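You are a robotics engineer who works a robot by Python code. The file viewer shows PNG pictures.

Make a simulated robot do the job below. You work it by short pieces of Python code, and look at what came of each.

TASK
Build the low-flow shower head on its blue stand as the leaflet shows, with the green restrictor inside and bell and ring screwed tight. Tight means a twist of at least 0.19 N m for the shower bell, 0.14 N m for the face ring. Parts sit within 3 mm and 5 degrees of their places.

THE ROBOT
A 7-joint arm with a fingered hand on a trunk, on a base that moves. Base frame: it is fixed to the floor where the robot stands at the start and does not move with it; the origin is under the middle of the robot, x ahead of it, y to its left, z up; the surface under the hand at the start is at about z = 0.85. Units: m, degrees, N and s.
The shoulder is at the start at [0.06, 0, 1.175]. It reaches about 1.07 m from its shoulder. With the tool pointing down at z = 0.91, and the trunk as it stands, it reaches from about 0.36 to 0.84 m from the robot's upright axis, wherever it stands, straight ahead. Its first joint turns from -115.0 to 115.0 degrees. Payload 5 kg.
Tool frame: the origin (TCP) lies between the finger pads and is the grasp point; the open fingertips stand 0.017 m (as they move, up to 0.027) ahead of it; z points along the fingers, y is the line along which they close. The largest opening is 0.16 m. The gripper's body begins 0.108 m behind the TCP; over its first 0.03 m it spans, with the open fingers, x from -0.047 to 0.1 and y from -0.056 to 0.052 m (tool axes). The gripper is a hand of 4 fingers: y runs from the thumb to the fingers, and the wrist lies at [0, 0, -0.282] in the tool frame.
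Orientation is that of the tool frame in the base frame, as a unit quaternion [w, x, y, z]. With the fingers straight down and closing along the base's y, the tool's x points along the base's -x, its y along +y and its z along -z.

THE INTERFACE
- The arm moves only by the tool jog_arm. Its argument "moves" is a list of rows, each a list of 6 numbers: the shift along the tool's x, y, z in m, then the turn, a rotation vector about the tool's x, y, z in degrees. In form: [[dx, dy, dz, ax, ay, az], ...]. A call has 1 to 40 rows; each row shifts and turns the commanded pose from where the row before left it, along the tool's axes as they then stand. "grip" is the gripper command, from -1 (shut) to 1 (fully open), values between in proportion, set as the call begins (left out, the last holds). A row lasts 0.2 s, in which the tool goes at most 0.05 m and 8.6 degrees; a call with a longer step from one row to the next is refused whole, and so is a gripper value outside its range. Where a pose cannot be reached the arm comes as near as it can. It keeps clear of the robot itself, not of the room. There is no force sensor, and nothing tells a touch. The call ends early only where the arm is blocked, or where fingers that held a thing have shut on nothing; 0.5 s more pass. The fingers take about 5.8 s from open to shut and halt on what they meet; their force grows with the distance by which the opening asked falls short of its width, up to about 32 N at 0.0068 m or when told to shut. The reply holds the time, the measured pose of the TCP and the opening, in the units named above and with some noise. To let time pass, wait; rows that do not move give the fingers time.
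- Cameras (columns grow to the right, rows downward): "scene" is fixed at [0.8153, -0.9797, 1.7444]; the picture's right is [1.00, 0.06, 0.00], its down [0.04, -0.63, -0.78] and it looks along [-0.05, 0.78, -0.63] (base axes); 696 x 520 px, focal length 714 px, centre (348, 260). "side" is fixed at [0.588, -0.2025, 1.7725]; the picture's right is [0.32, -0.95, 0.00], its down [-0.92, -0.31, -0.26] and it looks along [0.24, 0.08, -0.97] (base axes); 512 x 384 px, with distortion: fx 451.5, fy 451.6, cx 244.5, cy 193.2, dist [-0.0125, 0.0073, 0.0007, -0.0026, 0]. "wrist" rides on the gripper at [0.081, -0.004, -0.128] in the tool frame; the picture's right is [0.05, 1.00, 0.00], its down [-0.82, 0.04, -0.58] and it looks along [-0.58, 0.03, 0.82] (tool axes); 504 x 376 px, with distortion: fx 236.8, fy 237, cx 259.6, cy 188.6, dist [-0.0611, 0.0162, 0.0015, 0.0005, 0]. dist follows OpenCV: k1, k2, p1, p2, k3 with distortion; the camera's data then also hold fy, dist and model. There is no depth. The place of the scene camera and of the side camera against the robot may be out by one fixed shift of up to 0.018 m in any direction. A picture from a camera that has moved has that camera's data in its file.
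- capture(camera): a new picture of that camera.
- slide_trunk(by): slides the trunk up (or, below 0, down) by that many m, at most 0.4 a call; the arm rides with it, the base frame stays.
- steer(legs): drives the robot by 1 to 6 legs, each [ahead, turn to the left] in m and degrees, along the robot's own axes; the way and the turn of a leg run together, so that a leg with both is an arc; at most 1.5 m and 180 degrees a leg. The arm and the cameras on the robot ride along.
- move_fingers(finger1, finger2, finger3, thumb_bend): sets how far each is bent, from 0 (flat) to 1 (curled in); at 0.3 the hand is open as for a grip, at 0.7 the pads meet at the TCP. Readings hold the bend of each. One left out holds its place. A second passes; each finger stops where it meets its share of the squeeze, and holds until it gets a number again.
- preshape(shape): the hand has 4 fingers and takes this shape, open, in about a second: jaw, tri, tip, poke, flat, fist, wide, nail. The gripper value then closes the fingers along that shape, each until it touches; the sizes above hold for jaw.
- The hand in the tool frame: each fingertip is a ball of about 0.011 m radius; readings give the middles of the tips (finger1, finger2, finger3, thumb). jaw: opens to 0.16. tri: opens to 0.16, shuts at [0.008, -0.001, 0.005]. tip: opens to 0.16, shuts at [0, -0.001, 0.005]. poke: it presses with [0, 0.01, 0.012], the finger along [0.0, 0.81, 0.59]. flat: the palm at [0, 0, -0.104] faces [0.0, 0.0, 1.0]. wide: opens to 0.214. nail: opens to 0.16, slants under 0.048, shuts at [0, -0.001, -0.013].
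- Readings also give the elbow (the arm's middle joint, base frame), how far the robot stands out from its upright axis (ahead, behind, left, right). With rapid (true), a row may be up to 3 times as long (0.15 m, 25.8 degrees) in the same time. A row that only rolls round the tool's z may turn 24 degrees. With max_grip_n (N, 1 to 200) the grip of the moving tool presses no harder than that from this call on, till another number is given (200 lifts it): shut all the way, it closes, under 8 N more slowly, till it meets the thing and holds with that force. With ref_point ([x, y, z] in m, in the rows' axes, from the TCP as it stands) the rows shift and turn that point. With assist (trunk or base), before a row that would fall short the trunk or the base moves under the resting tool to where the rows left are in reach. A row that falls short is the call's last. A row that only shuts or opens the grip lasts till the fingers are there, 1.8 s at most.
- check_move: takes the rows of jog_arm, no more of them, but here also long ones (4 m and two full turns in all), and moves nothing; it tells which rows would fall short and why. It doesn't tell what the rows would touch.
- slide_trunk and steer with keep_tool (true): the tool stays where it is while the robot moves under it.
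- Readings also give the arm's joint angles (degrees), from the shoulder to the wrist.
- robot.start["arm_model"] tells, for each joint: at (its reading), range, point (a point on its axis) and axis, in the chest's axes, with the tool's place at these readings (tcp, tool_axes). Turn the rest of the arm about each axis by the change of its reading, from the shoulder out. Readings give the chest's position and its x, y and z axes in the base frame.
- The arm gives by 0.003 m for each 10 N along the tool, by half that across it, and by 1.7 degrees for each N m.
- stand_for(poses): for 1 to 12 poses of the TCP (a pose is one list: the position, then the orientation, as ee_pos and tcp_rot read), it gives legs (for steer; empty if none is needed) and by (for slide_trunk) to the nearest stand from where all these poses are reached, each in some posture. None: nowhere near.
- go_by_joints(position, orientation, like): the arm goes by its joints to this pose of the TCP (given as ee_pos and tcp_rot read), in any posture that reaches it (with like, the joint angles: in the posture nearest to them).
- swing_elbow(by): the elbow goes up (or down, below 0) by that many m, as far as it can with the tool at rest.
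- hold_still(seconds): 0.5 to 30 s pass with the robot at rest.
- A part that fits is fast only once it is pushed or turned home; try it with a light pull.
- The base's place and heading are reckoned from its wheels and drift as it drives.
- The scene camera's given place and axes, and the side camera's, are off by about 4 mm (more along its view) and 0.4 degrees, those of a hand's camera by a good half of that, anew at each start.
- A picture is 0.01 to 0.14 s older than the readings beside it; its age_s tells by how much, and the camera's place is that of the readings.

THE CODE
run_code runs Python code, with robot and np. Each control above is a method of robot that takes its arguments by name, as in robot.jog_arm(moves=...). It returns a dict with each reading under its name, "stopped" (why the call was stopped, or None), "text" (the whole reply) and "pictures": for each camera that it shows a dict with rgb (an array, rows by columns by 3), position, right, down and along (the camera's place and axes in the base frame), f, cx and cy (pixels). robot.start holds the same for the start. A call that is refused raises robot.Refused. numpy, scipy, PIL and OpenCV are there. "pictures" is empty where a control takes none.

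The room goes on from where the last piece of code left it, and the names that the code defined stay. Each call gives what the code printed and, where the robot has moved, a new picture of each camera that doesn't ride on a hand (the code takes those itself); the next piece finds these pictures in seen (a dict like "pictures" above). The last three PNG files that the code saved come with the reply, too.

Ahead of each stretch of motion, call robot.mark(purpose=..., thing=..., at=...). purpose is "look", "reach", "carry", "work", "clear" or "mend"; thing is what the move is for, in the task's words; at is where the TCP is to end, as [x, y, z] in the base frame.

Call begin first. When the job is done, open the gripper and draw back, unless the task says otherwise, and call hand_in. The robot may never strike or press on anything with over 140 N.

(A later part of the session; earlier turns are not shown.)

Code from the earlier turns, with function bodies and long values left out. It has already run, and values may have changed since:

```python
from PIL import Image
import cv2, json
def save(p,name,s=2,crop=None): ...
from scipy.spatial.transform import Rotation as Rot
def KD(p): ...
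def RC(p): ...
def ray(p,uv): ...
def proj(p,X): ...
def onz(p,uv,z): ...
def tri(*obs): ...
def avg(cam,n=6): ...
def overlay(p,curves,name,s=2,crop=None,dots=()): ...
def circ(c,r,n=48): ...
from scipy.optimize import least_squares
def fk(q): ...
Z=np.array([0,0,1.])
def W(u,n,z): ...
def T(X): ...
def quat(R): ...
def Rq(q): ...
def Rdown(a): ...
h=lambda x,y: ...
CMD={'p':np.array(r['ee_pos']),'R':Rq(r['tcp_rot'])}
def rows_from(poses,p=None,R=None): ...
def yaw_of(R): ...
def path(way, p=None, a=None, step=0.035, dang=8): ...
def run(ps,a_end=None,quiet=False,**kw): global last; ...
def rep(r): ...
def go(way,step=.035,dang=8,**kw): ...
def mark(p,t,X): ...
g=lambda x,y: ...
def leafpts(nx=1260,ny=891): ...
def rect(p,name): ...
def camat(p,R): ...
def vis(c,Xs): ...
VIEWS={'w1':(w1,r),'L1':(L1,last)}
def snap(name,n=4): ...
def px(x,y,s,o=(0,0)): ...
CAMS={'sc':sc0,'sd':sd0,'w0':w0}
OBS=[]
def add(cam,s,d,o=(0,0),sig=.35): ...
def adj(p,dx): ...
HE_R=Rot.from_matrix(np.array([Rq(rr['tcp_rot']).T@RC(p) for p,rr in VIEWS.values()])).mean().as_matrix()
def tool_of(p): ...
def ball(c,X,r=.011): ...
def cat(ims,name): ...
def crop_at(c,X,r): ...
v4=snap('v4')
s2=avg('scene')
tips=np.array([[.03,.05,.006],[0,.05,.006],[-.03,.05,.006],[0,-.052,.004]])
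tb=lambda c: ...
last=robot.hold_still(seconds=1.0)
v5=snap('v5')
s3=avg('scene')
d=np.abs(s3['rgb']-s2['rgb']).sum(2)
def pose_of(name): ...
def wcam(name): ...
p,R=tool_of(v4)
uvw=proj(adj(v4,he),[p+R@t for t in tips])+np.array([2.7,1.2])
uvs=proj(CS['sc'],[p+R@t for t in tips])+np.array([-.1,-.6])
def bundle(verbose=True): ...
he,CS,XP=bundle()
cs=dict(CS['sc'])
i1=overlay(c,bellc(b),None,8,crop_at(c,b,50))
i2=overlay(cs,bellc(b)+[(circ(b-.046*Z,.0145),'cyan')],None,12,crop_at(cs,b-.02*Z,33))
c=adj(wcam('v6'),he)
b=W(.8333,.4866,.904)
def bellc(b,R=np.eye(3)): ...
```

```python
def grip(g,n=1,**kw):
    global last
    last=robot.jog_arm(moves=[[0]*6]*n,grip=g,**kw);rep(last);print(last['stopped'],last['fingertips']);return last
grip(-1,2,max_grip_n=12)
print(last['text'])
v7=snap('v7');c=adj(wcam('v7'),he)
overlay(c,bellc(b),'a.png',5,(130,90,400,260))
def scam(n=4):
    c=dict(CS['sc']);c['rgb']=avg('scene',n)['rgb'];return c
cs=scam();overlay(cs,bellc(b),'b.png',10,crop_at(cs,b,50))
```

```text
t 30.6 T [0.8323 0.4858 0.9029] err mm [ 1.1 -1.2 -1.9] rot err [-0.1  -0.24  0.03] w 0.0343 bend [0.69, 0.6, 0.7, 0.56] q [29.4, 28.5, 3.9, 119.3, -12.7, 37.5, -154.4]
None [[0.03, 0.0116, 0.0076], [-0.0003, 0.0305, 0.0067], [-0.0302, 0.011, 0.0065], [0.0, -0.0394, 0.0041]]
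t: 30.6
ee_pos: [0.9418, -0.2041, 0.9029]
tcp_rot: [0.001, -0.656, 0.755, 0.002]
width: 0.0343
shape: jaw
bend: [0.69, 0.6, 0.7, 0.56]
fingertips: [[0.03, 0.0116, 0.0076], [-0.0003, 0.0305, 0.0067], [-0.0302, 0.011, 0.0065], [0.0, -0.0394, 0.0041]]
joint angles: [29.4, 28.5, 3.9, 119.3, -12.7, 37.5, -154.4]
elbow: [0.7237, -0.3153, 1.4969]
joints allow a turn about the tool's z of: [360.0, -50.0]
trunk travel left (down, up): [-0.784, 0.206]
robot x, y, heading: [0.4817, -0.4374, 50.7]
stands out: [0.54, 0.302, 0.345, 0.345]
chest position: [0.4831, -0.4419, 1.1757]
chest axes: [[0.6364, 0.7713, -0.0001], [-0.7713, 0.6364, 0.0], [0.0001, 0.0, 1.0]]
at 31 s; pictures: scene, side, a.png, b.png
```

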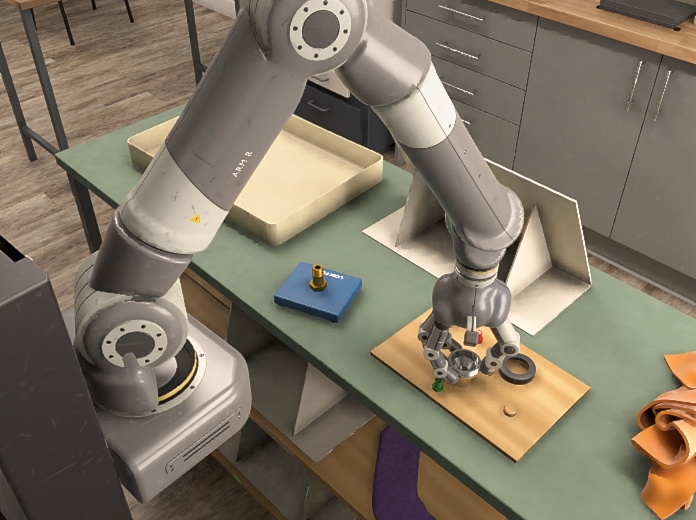

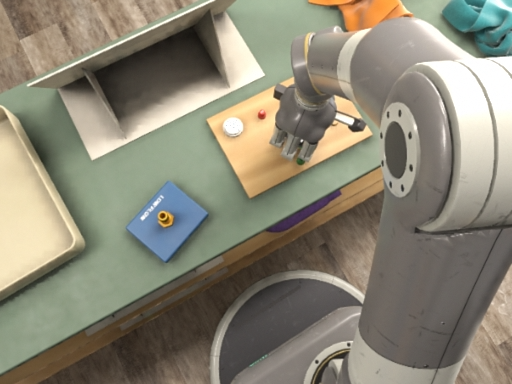

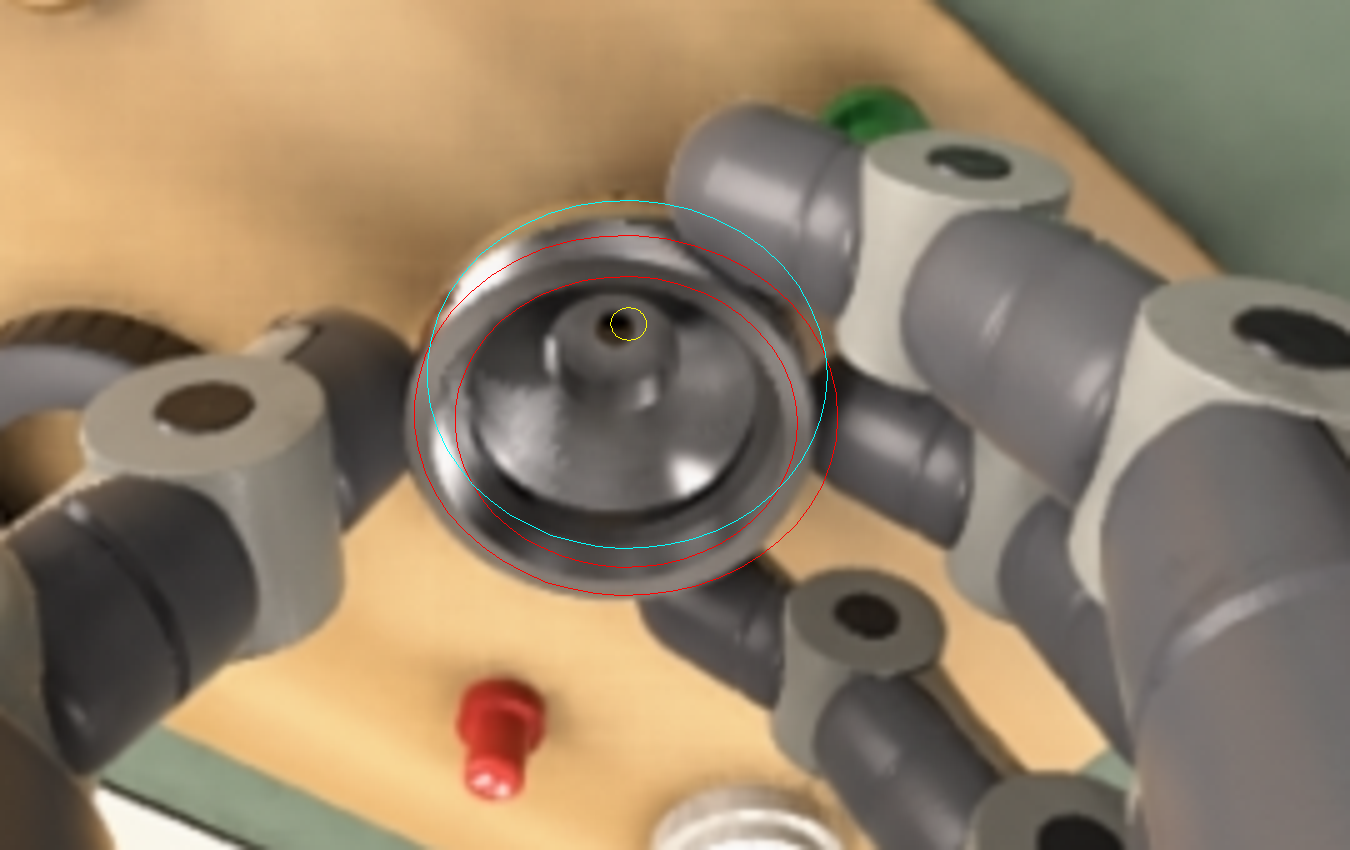

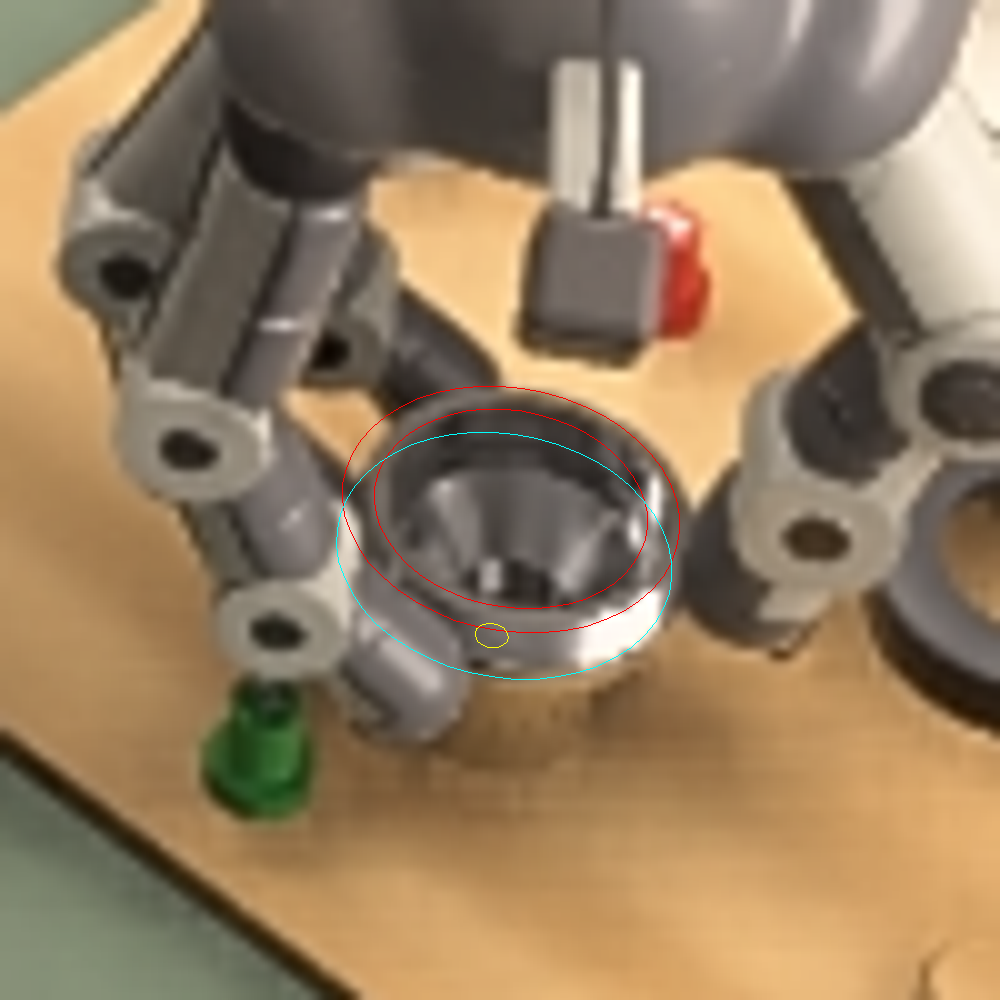

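```python
mark('carry','shower bell',W(.5176,.4658,.96))
go([(W(.8312,.487,.935),262,.012),(W(.79,.484,.99),270,.025),(W(.60,.47,1.02),298,.035),(W(.5165,.463,1.02),310,.025)])
print(last['fingertips'])
v8=snap('v8');c=adj(wcam('v8'),he);p,R=pose_of('v8');print(T(p))
nip=XP['nip']
bt=np.array([-.0003,-.0033,-.0008])
overlay(c,bellc(p+R@bt)+[(circ(nip,.0085),'lime'),(circ(nip,.005),'lime')],'a.png',7,(170,50,350,230))
save(v8,'b.png',2)
```

```text
t 34.3 T [0.5161 0.4618 1.0173] err mm [-0.4 -1.2 -2.7] rot err [-0.1  -0.21 -0.1 ] w 0.0336 bend [0.69, 0.6, 0.7, 0.57] q [5.9, 12.3, 23.3, 123.1, -20.7, 53.5, -162.2]
[[0.03, 0.0116, 0.0076], [-0.0003, 0.0305, 0.0067], [-0.0302, 0.011, 0.0065], [-0.0001, -0.0389, 0.0044]]
[0.5162 0.4616 1.0177]
at 34 s; pictures: scene, side, a.png, b.png
```

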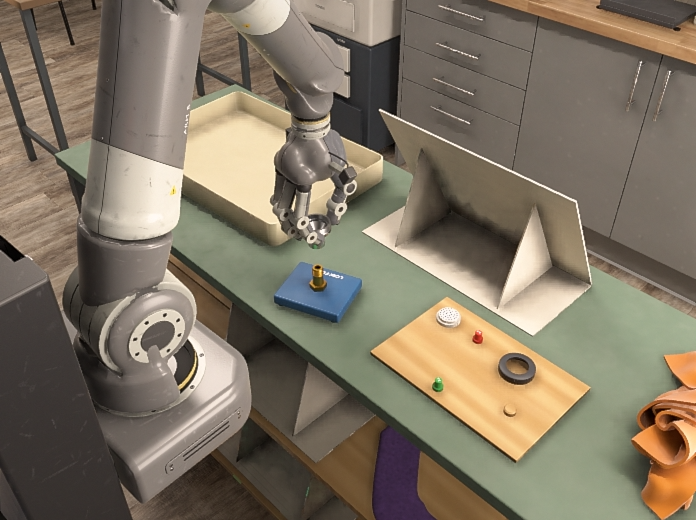

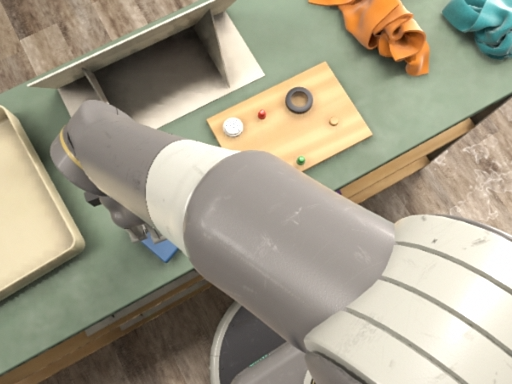

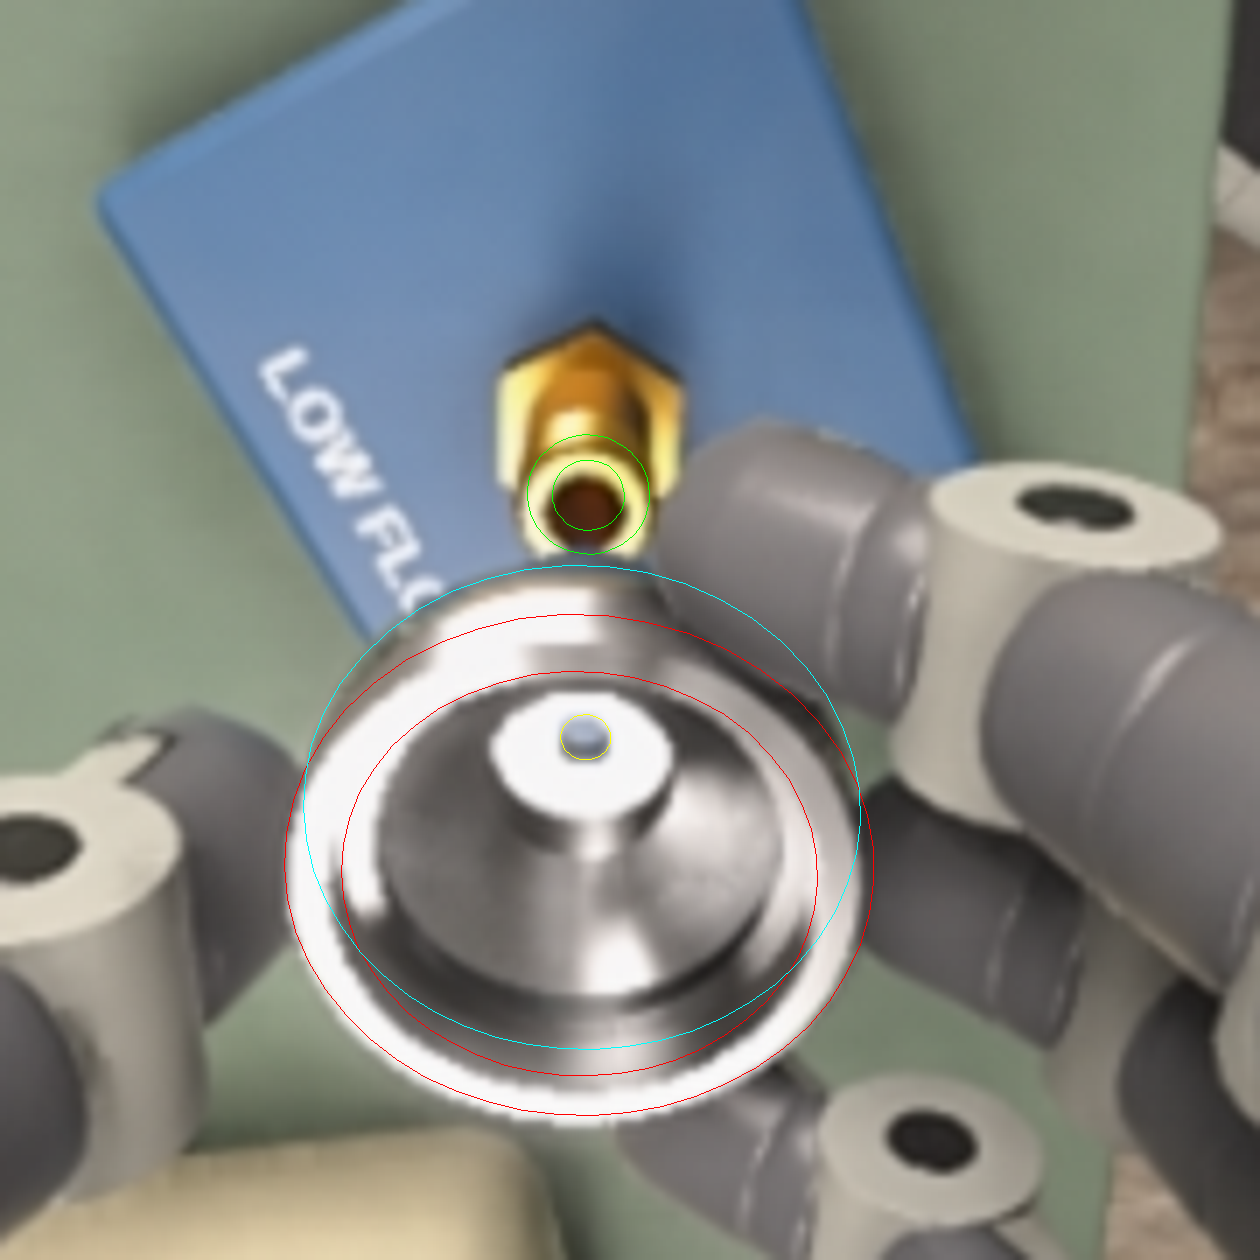

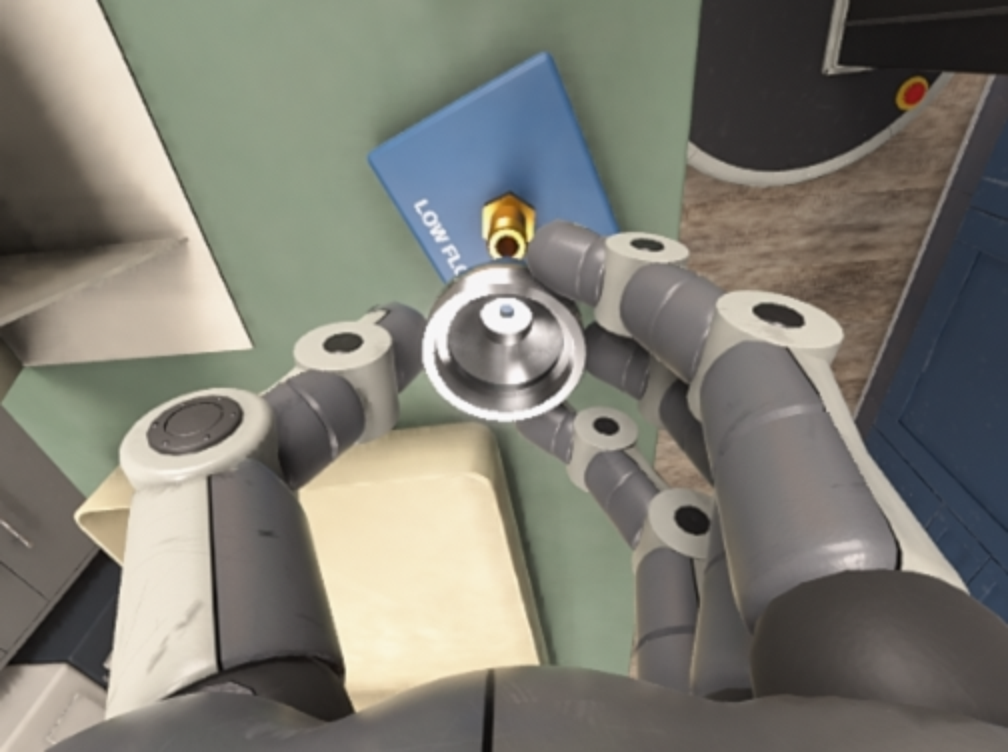

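```python
for k in ('v6','v8'): CAMS[k]=wcam(k)
add('v8',7,dict(nip=(585,512)),(170,50),sig=.2);add('v8',2,dict(l1=(253,349)))
add('v6',5,dict(green=(893,195),red=(494,779)),(130,90))
he,CS,XP=bundle()
nip=XP['nip']
def nipc(nip): return [(circ(nip,.0085),'lime'),(circ(nip,.0055),'lime'),(circ(nip-.035*Z,.0105),'red'),(circ(nip-.035*Z,.0175),'red')]
ims=[]
for k,rr in (('v8',30),('v2',45),('w1',25),('sc',24),('sd',15),('w0',24)):
    c=CS[k];ims.append(overlay(c,nipc(nip),None,260/rr,crop_at(c,nip-.02*Z,rr)))
    print(k,[ (proj(c,nip)[0]-o[2]) for o in OBS if o[0]==k and o[1]=='nip'])
cat(ims[:3],'a.png');cat(ims[3:],'b.png')
cs=scam();p,R=pose_of('v8');bw=p+R@bt
overlay(cs,bellc(bw)+[(circ(bw-.047*Z,.0145),'cyan')]+nipc(nip),'c.png',10,(265,195,375,305))
print('v8 pose corr',1000*T(CS['v8']['position']-adj(CAMS['v8'],he)['position']))
```

```text
cost 62.51855711923113 78 he mm (tool) [-1.6457  1.3294  1.5533] [0.0998 0.0637 0.1157] sd [0.5048 0.5544 0.9493] [0.0986 0.0977 0.092 ]
bB [0.9858 0.4268 0.8567] [0.7 0.8 1. ]
bL [0.687  0.4294 0.8567] [0.4 0.5 1. ]
bR [0.9869 0.6263 0.8566] [0.8 0.7 1. ]
bT [0.6877 0.6277 0.8568] [0.5 0.5 1. ]
bell [0.7594 0.4714 0.9026] [0.5 0.5 1.2]
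green [0.8174 0.4483 0.8769] [0.4 0.5 1. ]
l1 [0.4324 0.664  0.8509] [0.7 1.  1.1]
l2 [0.8533 0.6636 0.8509] [0.7 0.6 1.1]
lb1 [0.4334 0.846  0.8594] [2.  4.6 5. ]
lb2 [0.8527 0.848  0.8545] [1.9 1.5 2.1]
lt1 [0.4337 0.7043 1.1141] [1.2 0.9 1.2]
nip [0.5165 0.4659 0.9185] [0.5 0.5 1.1]
plate [0.7291 0.5813 0.8706] [0.4 0.5 1. ]
red [0.7967 0.5777 0.8772] [0.5 0.7 1.1]
ring [0.884  0.5675 0.8708] [0.6 0.6 1.1]
v8 [array([ 0.0715, -0.0374])]
v2 [array([-0.0639,  0.1817])]
w1 [array([ 0.2415, -0.1203])]
sc [array([ 0.1605, -0.0222])]
sd [array([-0.4962, -0.7253])]
w0 [array([-0.1004, -0.2882])]
v8 pose corr [ 0.4881 -0.1272 -0.1421]
at 34 s; pictures: a.png, b.png, c.png
```

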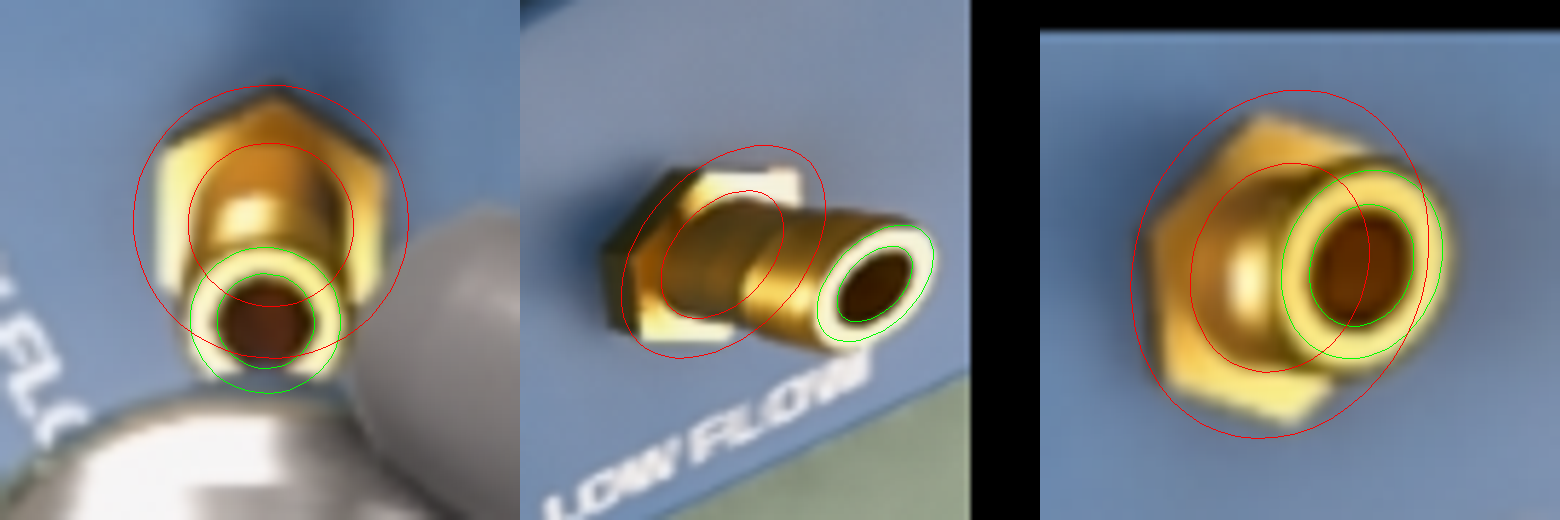

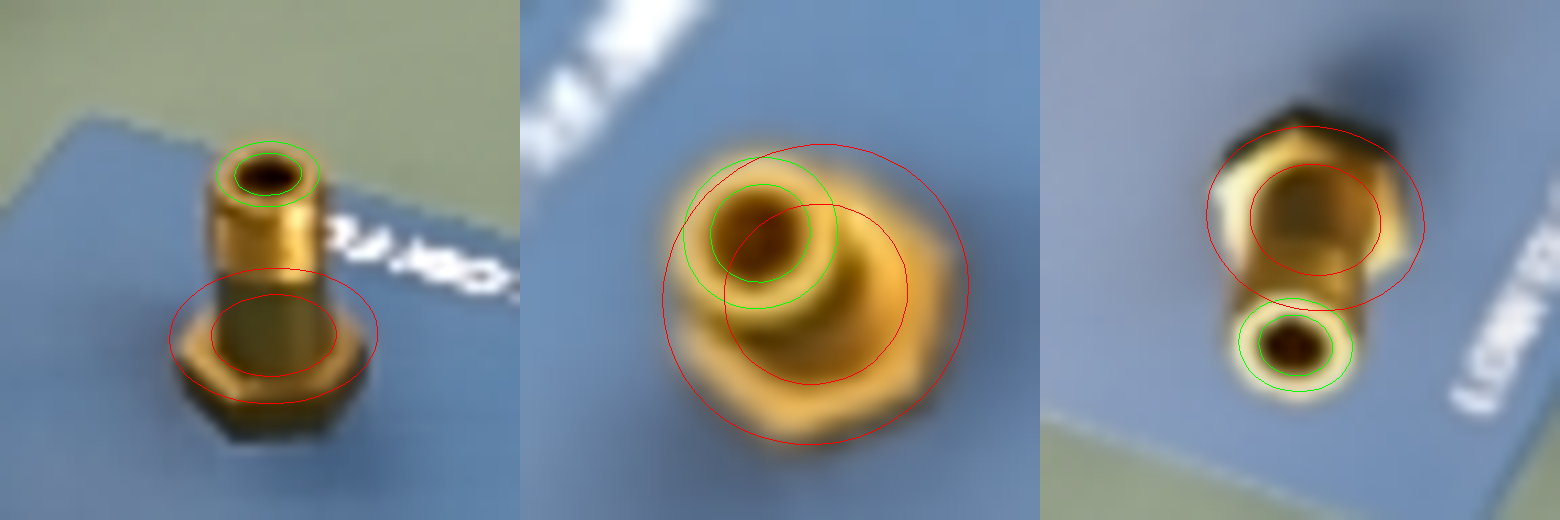

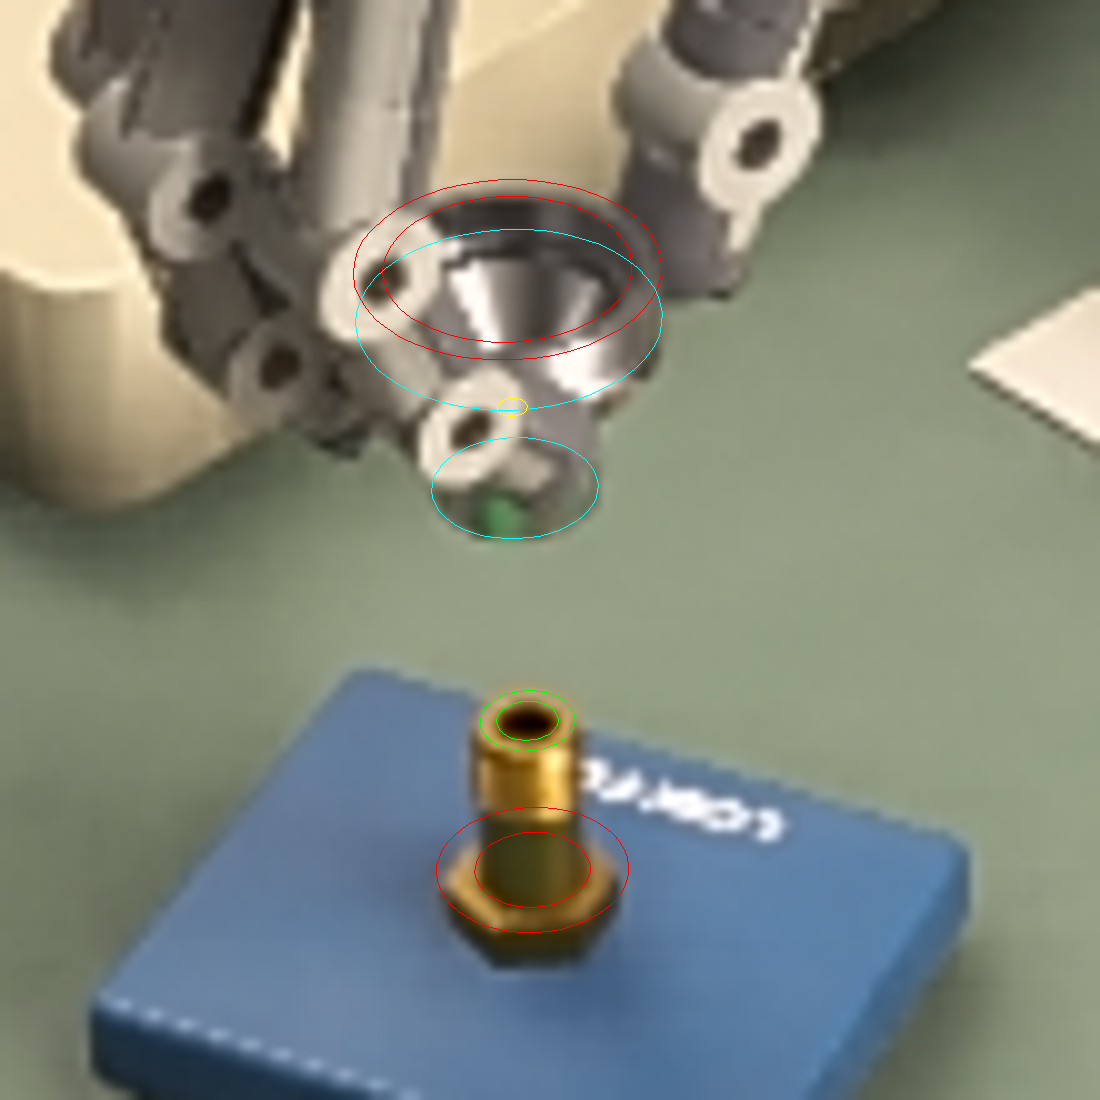

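```python
def tcam(name):
    c=adj(camat(np.zeros(3),np.eye(3)),he);c['rgb']=VIEWS[name][0]['rgb'];return c
FL=np.diag([1,-1,-1.])
bt=np.array([-.0001,-.0029,-.0016])
p8,R8=pose_of('v8')
rel=nip-(CS['v8']['position']-adj(CAMS['v8'],he)['position'])-(p8+R8@(bt+[0,0,.047]))
print('nipple minus bell mouth',T(rel))
tgt=CMD['p']+rel+.003*Z
print(T(tgt))
go([(tgt+.012*Z,310,.014),(tgt,310,.006)])
v9=snap('v9');p,R=pose_of('v9');print(T(p),'mouth-nip',1000*T(p+R@(bt+[0,0,.047])-nip))
c=tcam('v9');cw=adj(wcam('v9'),he)
overlay(c,bellc(bt,FL),'a.png',7,(170,70,350,230))
cs=scam();bw=p+R@bt
overlay(cs,bellc(bw)+[(circ(bw-.047*Z,.0145),'cyan')],'b.png',12,(280,225,360,300))
```

```text
nipple minus bell mouth [-0.0004  0.0016 -0.0536]
[0.5161 0.4646 0.9694]
t 35.6 T [0.5185 0.4632 0.9692] err mm [ 2.4 -1.4 -0.2] rot err [-0.2  -0.16  0.05] w 0.0336 bend [0.69, 0.6, 0.7, 0.57] q [4.7, 18.1, 22.1, 124.7, -22.1, 45.4, -156.9]
[0.5181 0.4637 0.9688] mouth-nip [1.7153 0.5309 4.8375]
at 36 s; pictures: scene, side, a.png, b.png
```

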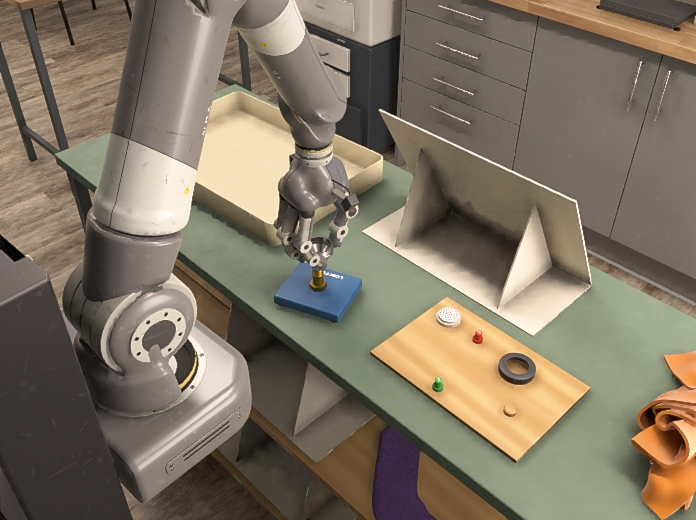

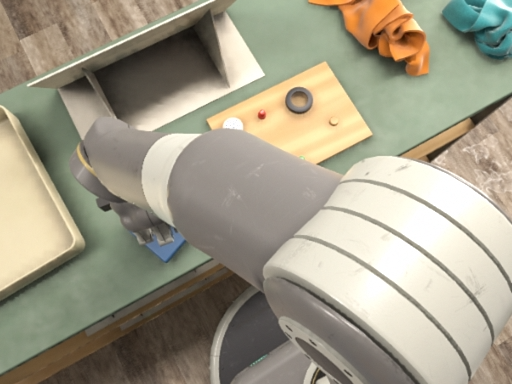

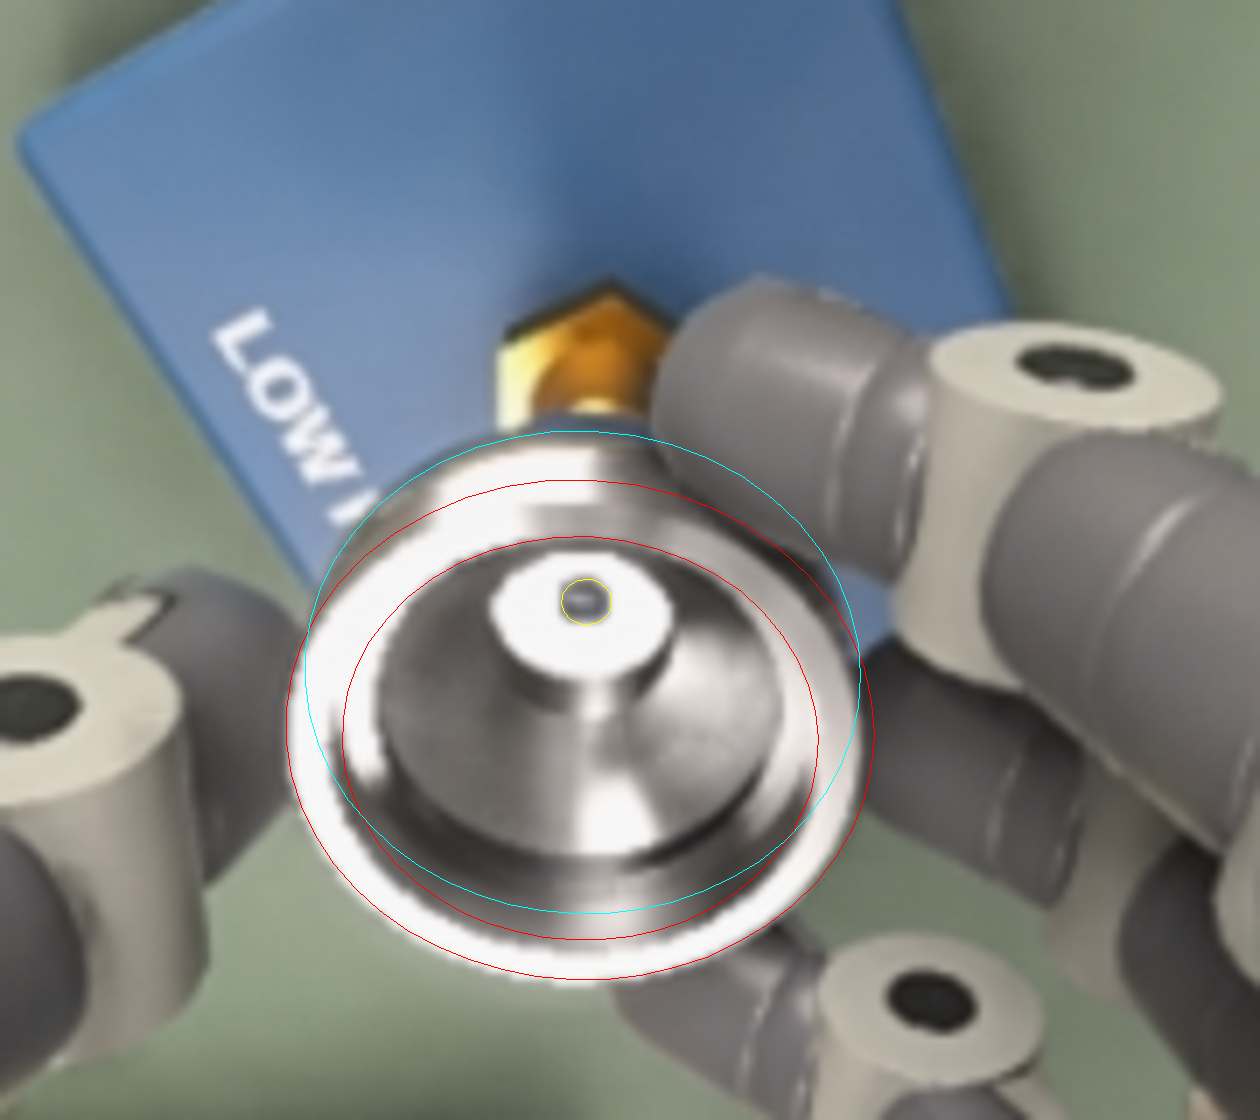

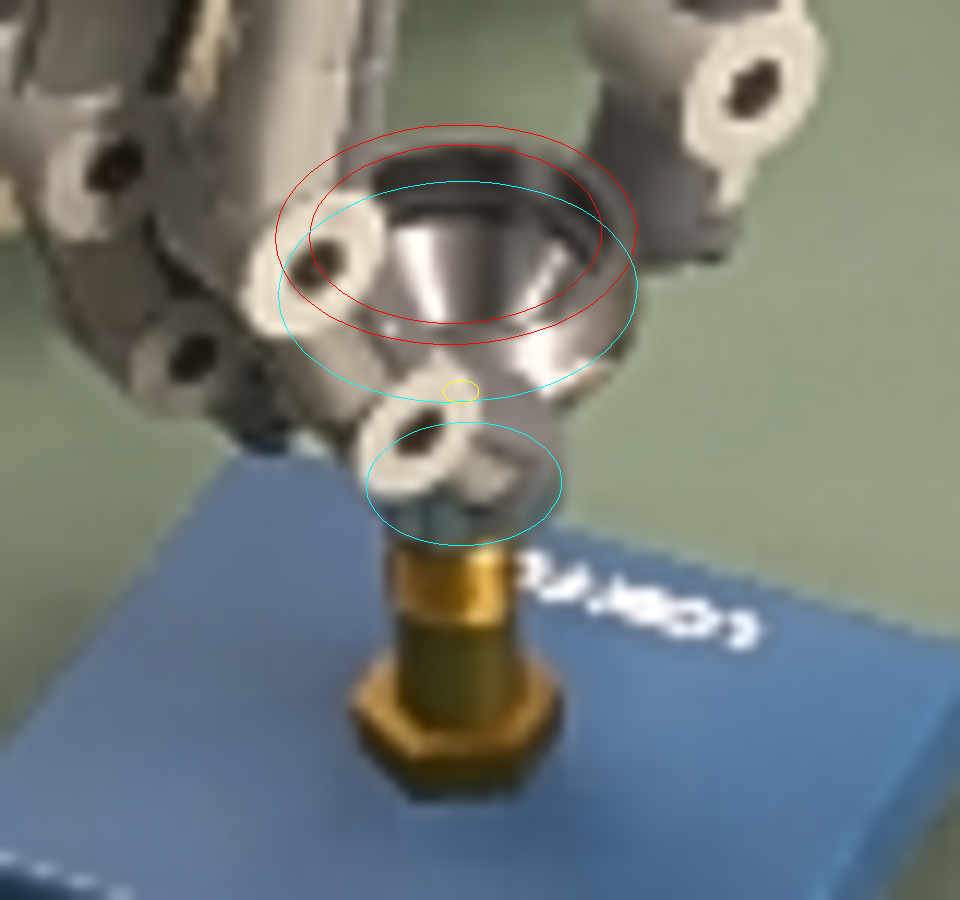

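```python
def nudge(du,dn,dz,da=0,n=1,**kw):
    d=W(du,dn,dz)/1000
    ps=[(CMD['p']+d*i/n,Rdown(CMD['a']+da*i/n)) for i in range(1,n+1)]
    return run(ps,a_end=CMD['a']+da,**kw)
cnt=[10]
def look(L=.047,n=4):
    nm='v%d'%cnt[0];cnt[0]+=1;snap(nm,n);p,R=pose_of(nm)
    print(nm,'tcp',T(p),'err',np.round(1000*T(p-CMD['p']),1),np.round(np.degrees(Rot.from_matrix(CMD['R'].T@R).as_rotvec()),2),'mouth-nip',np.round(1000*T(p+R@(bt+[0,0,L])-nip),1),last['fingertips'])
    return nm
def shift(a,b,box):
    # subpixel shift of patch box from picture a to picture b
    x0,y0,x1,y1=box;A=a['rgb'].mean(2).astype(np.float32);B=b['rgb'].mean(2).astype(np.float32)
    t=A[y0:y1,x0:x1];m=12
    rr=cv2.matchTemplate(B[max(0,y0-m):y1+m,max(0,x0-m):x1+m],t,cv2.TM_CCOEFF_NORMED);_,_,_,l=cv2.minMaxLoc(rr)
    M=np.array([[1,0,max(0,x0-m)+l[0]],[0,1,max(0,y0-m)+l[1]]],np.float32)
    try: cc,M=cv2.findTransformECC(t,B,M,cv2.MOTION_TRANSLATION,(3,100,1e-5),None,1)
    except Exception as e: cc=0
    return np.round([M[0,2]-x0,M[1,2]-y0,cc],2)
def showb(nm,f='a.png'):
    p,R=pose_of(nm);cs=scam();bw=p+R@bt
    cat([overlay(tcam(nm),bellc(bt,FL),None,5,(170,70,350,230)),overlay(cs,[(circ(bw-.047*Z,.0145),'cyan'),(circ(nip,.0145),'lime')],None,10,(280,222,360,302))],f);return cs
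nudge(-1.7,-.5,-3.5)
nm=look();showb(nm)
cw=adj(wcam(nm),he)
Lp=onz(CS['v8'],px(265,368,7,(170,50)),.871)
print(proj(adj(wcam('v9'),he),Lp),px(216,333,7,(170,70)),proj(cw,Lp),shift(v9,VIEWS[nm][0],(196,110,218,135)))
```

```text
t 36.2 T [0.5168 0.4624 0.966 ] err mm [ 2.3 -1.6  0.1] rot err [-0.1  -0.21  0.05] w 0.0336 bend [0.69, 0.6, 0.7, 0.57] q [4.4, 18.3, 22.0, 124.8, -22.3, 44.9, -156.4]
v10 tcp [0.5169 0.4628 0.9658] err [ 2.5 -1.3 -0.1] [-0.09 -0.18  0.05] mouth-nip [ 0.6 -0.3  1.8] [[0.03, 0.0116, 0.0076], [-0.0003, 0.0305, 0.0067], [-0.0302, 0.011, 0.0065], [-0.0001, -0.0389, 0.0044]]
[[200.5633 116.9628]] [200.4286 117.1429] [[198.964  116.9608]] [-0.91 -0.74  1.  ]
at 36 s; pictures: scene, side, a.png
```

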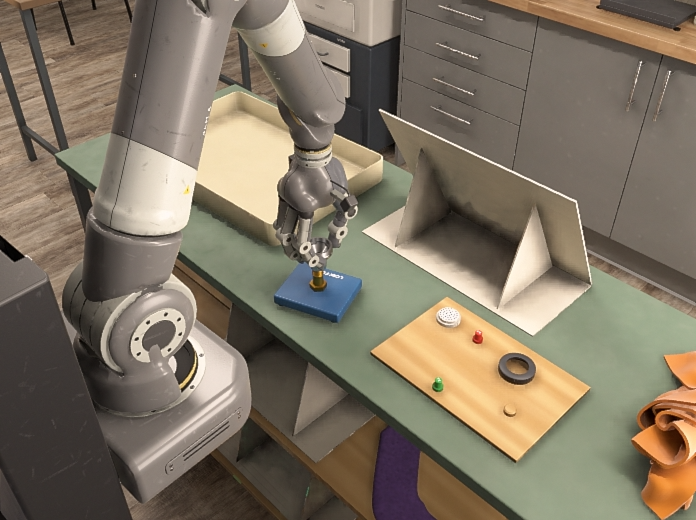

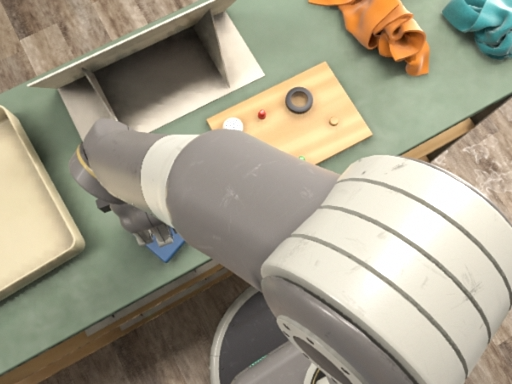

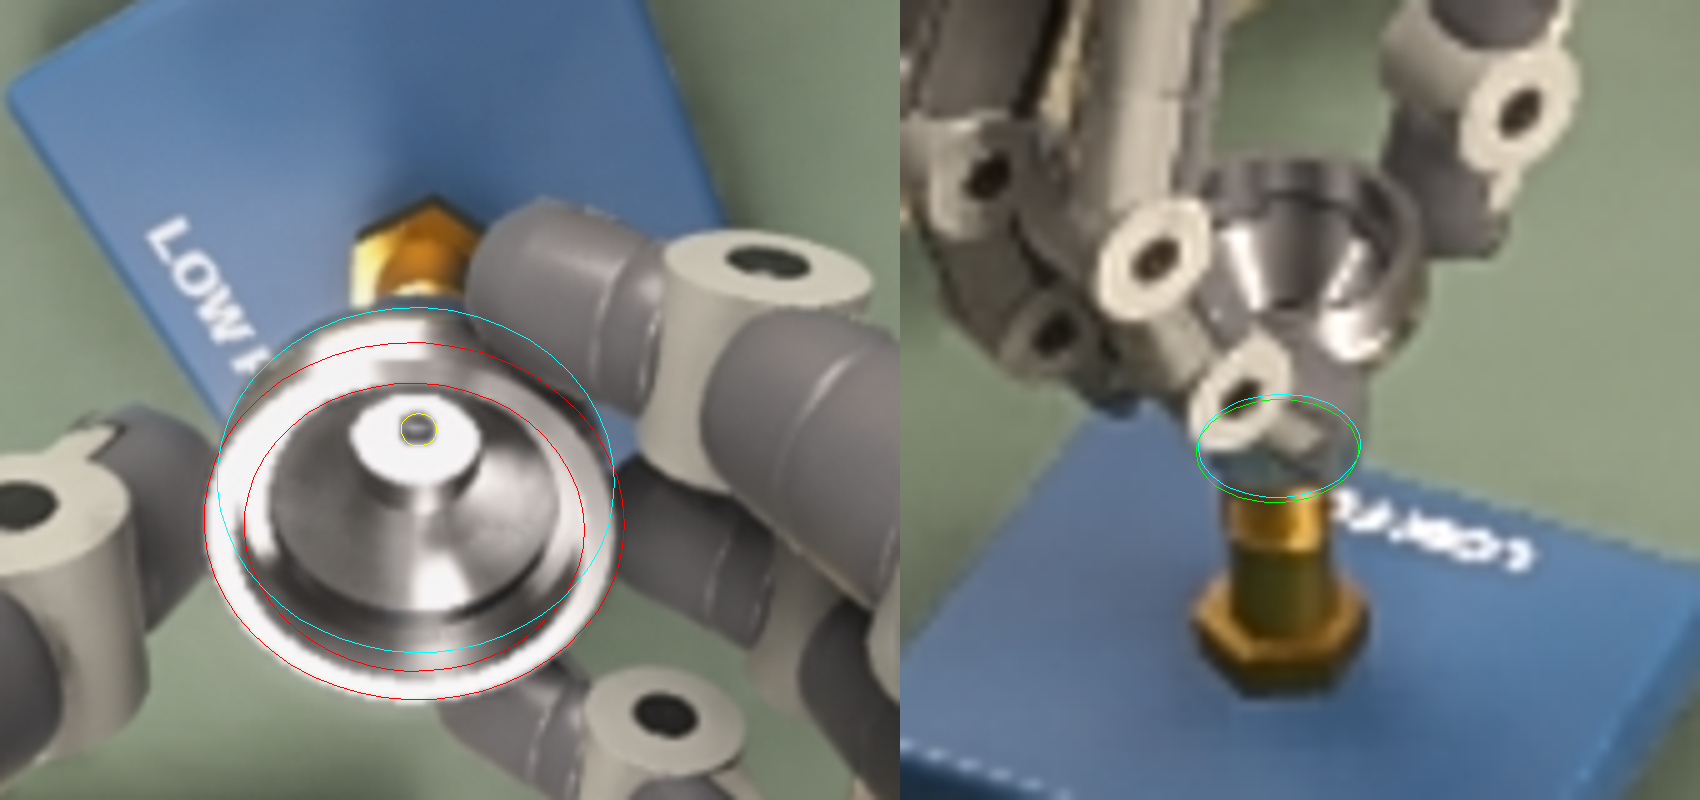

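```python
HOLE=(244,148,264,166)
nudge(-.5,0,-6,n=2)
nm=look();print('bell in hand shift',shift(v9,VIEWS[nm][0],HOLE),shift(v9,VIEWS[nm][0],(232,196,275,214)));showb(nm)
```

```text
t 37.0 T [0.5162 0.463  0.9579] err mm [ 2.3 -1.1 -2. ] rot err [-0.2  -0.16  0.05] w 0.0334 bend [0.69, 0.6, 0.7, 0.57] q [4.1, 19.3, 21.8, 125.0, -22.6, 43.8, -155.4]
v11 tcp [0.517 0.463 0.958] err [ 3.1 -1.  -1.8] [-0.15 -0.1   0.03] mouth-nip [ 0.7 -0.1 -5.9] [[0.03, 0.0116, 0.0076], [-0.0003, 0.0305, 0.0067], [-0.0302, 0.011, 0.0065], [-0.0001, -0.0389, 0.0044]]
bell in hand shift [0.09 0.04 0.99] [0.17 0.06 1.  ]
at 37 s; pictures: scene, side, a.png
```

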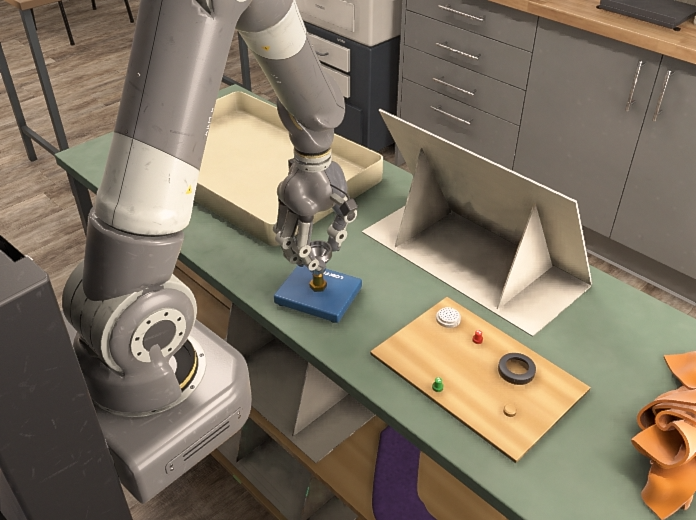

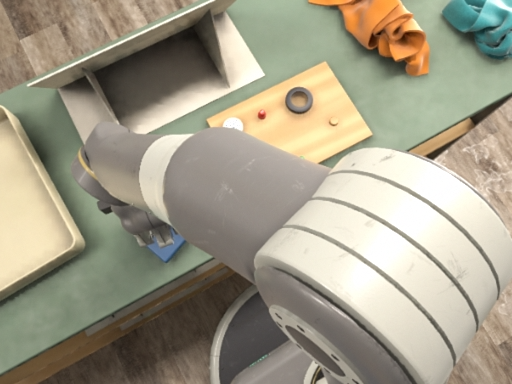

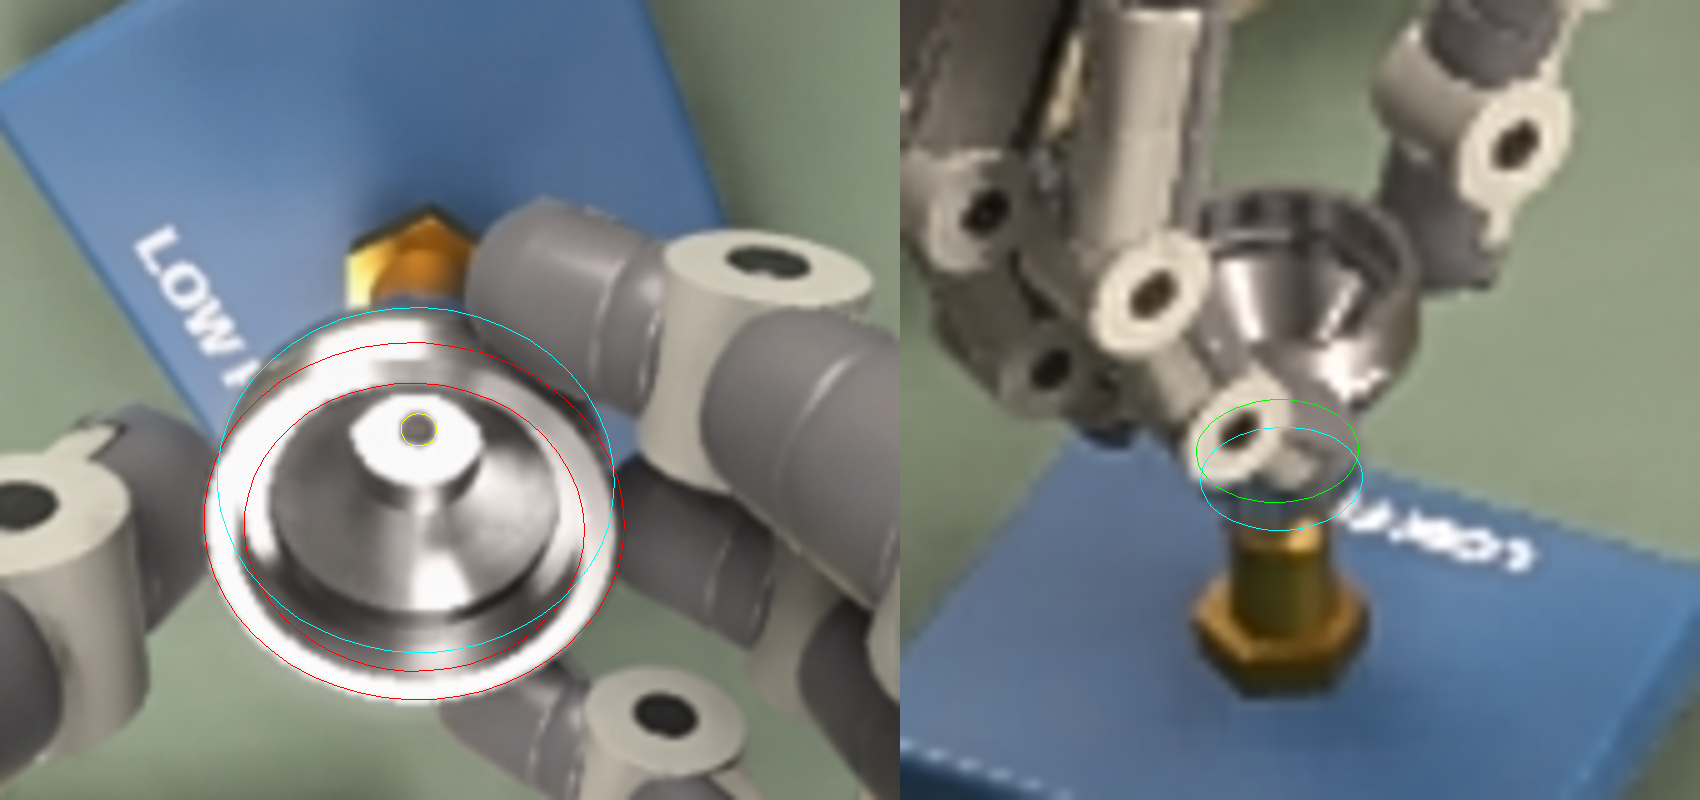

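```python
def inhand(nm,ref=None):
    ref=ref or v9
    print('  in hand: hole',shift(ref,VIEWS[nm][0],HOLE),'rim',shift(ref,VIEWS[nm][0],(232,196,275,214)),'thumb',shift(ref,VIEWS[nm][0],(160,162,195,182)),'f1',shift(ref,VIEWS[nm][0],(308,116,340,130)))
nudge(0,0,-3)
nm=look();inhand(nm);showb(nm)
```

```text
t 37.4 T [0.5151 0.4623 0.9569] err mm [ 1.2 -1.8  0. ] rot err [-0.1  -0.21  0.05] w 0.0332 bend [0.69, 0.6, 0.7, 0.57] q [4.0, 19.5, 21.7, 125.0, -22.7, 43.5, -155.1]
v12 tcp [0.5152 0.4626 0.9563] err [ 1.3 -1.4 -0.6] [-0.1  -0.18  0.04] mouth-nip [-1.1 -0.5 -7.6] [[0.03, 0.0116, 0.0076], [-0.0003, 0.0305, 0.0067], [-0.0305, 0.011, 0.0069], [-0.0001, -0.0389, 0.0044]]
  in hand: hole [0.2  0.1  0.98] rim [0.81 0.3  0.99] thumb [0.45 0.05 1.  ] f1 [ 0.17 -0.    1.  ]
at 37 s; pictures: scene, side, a.png
```

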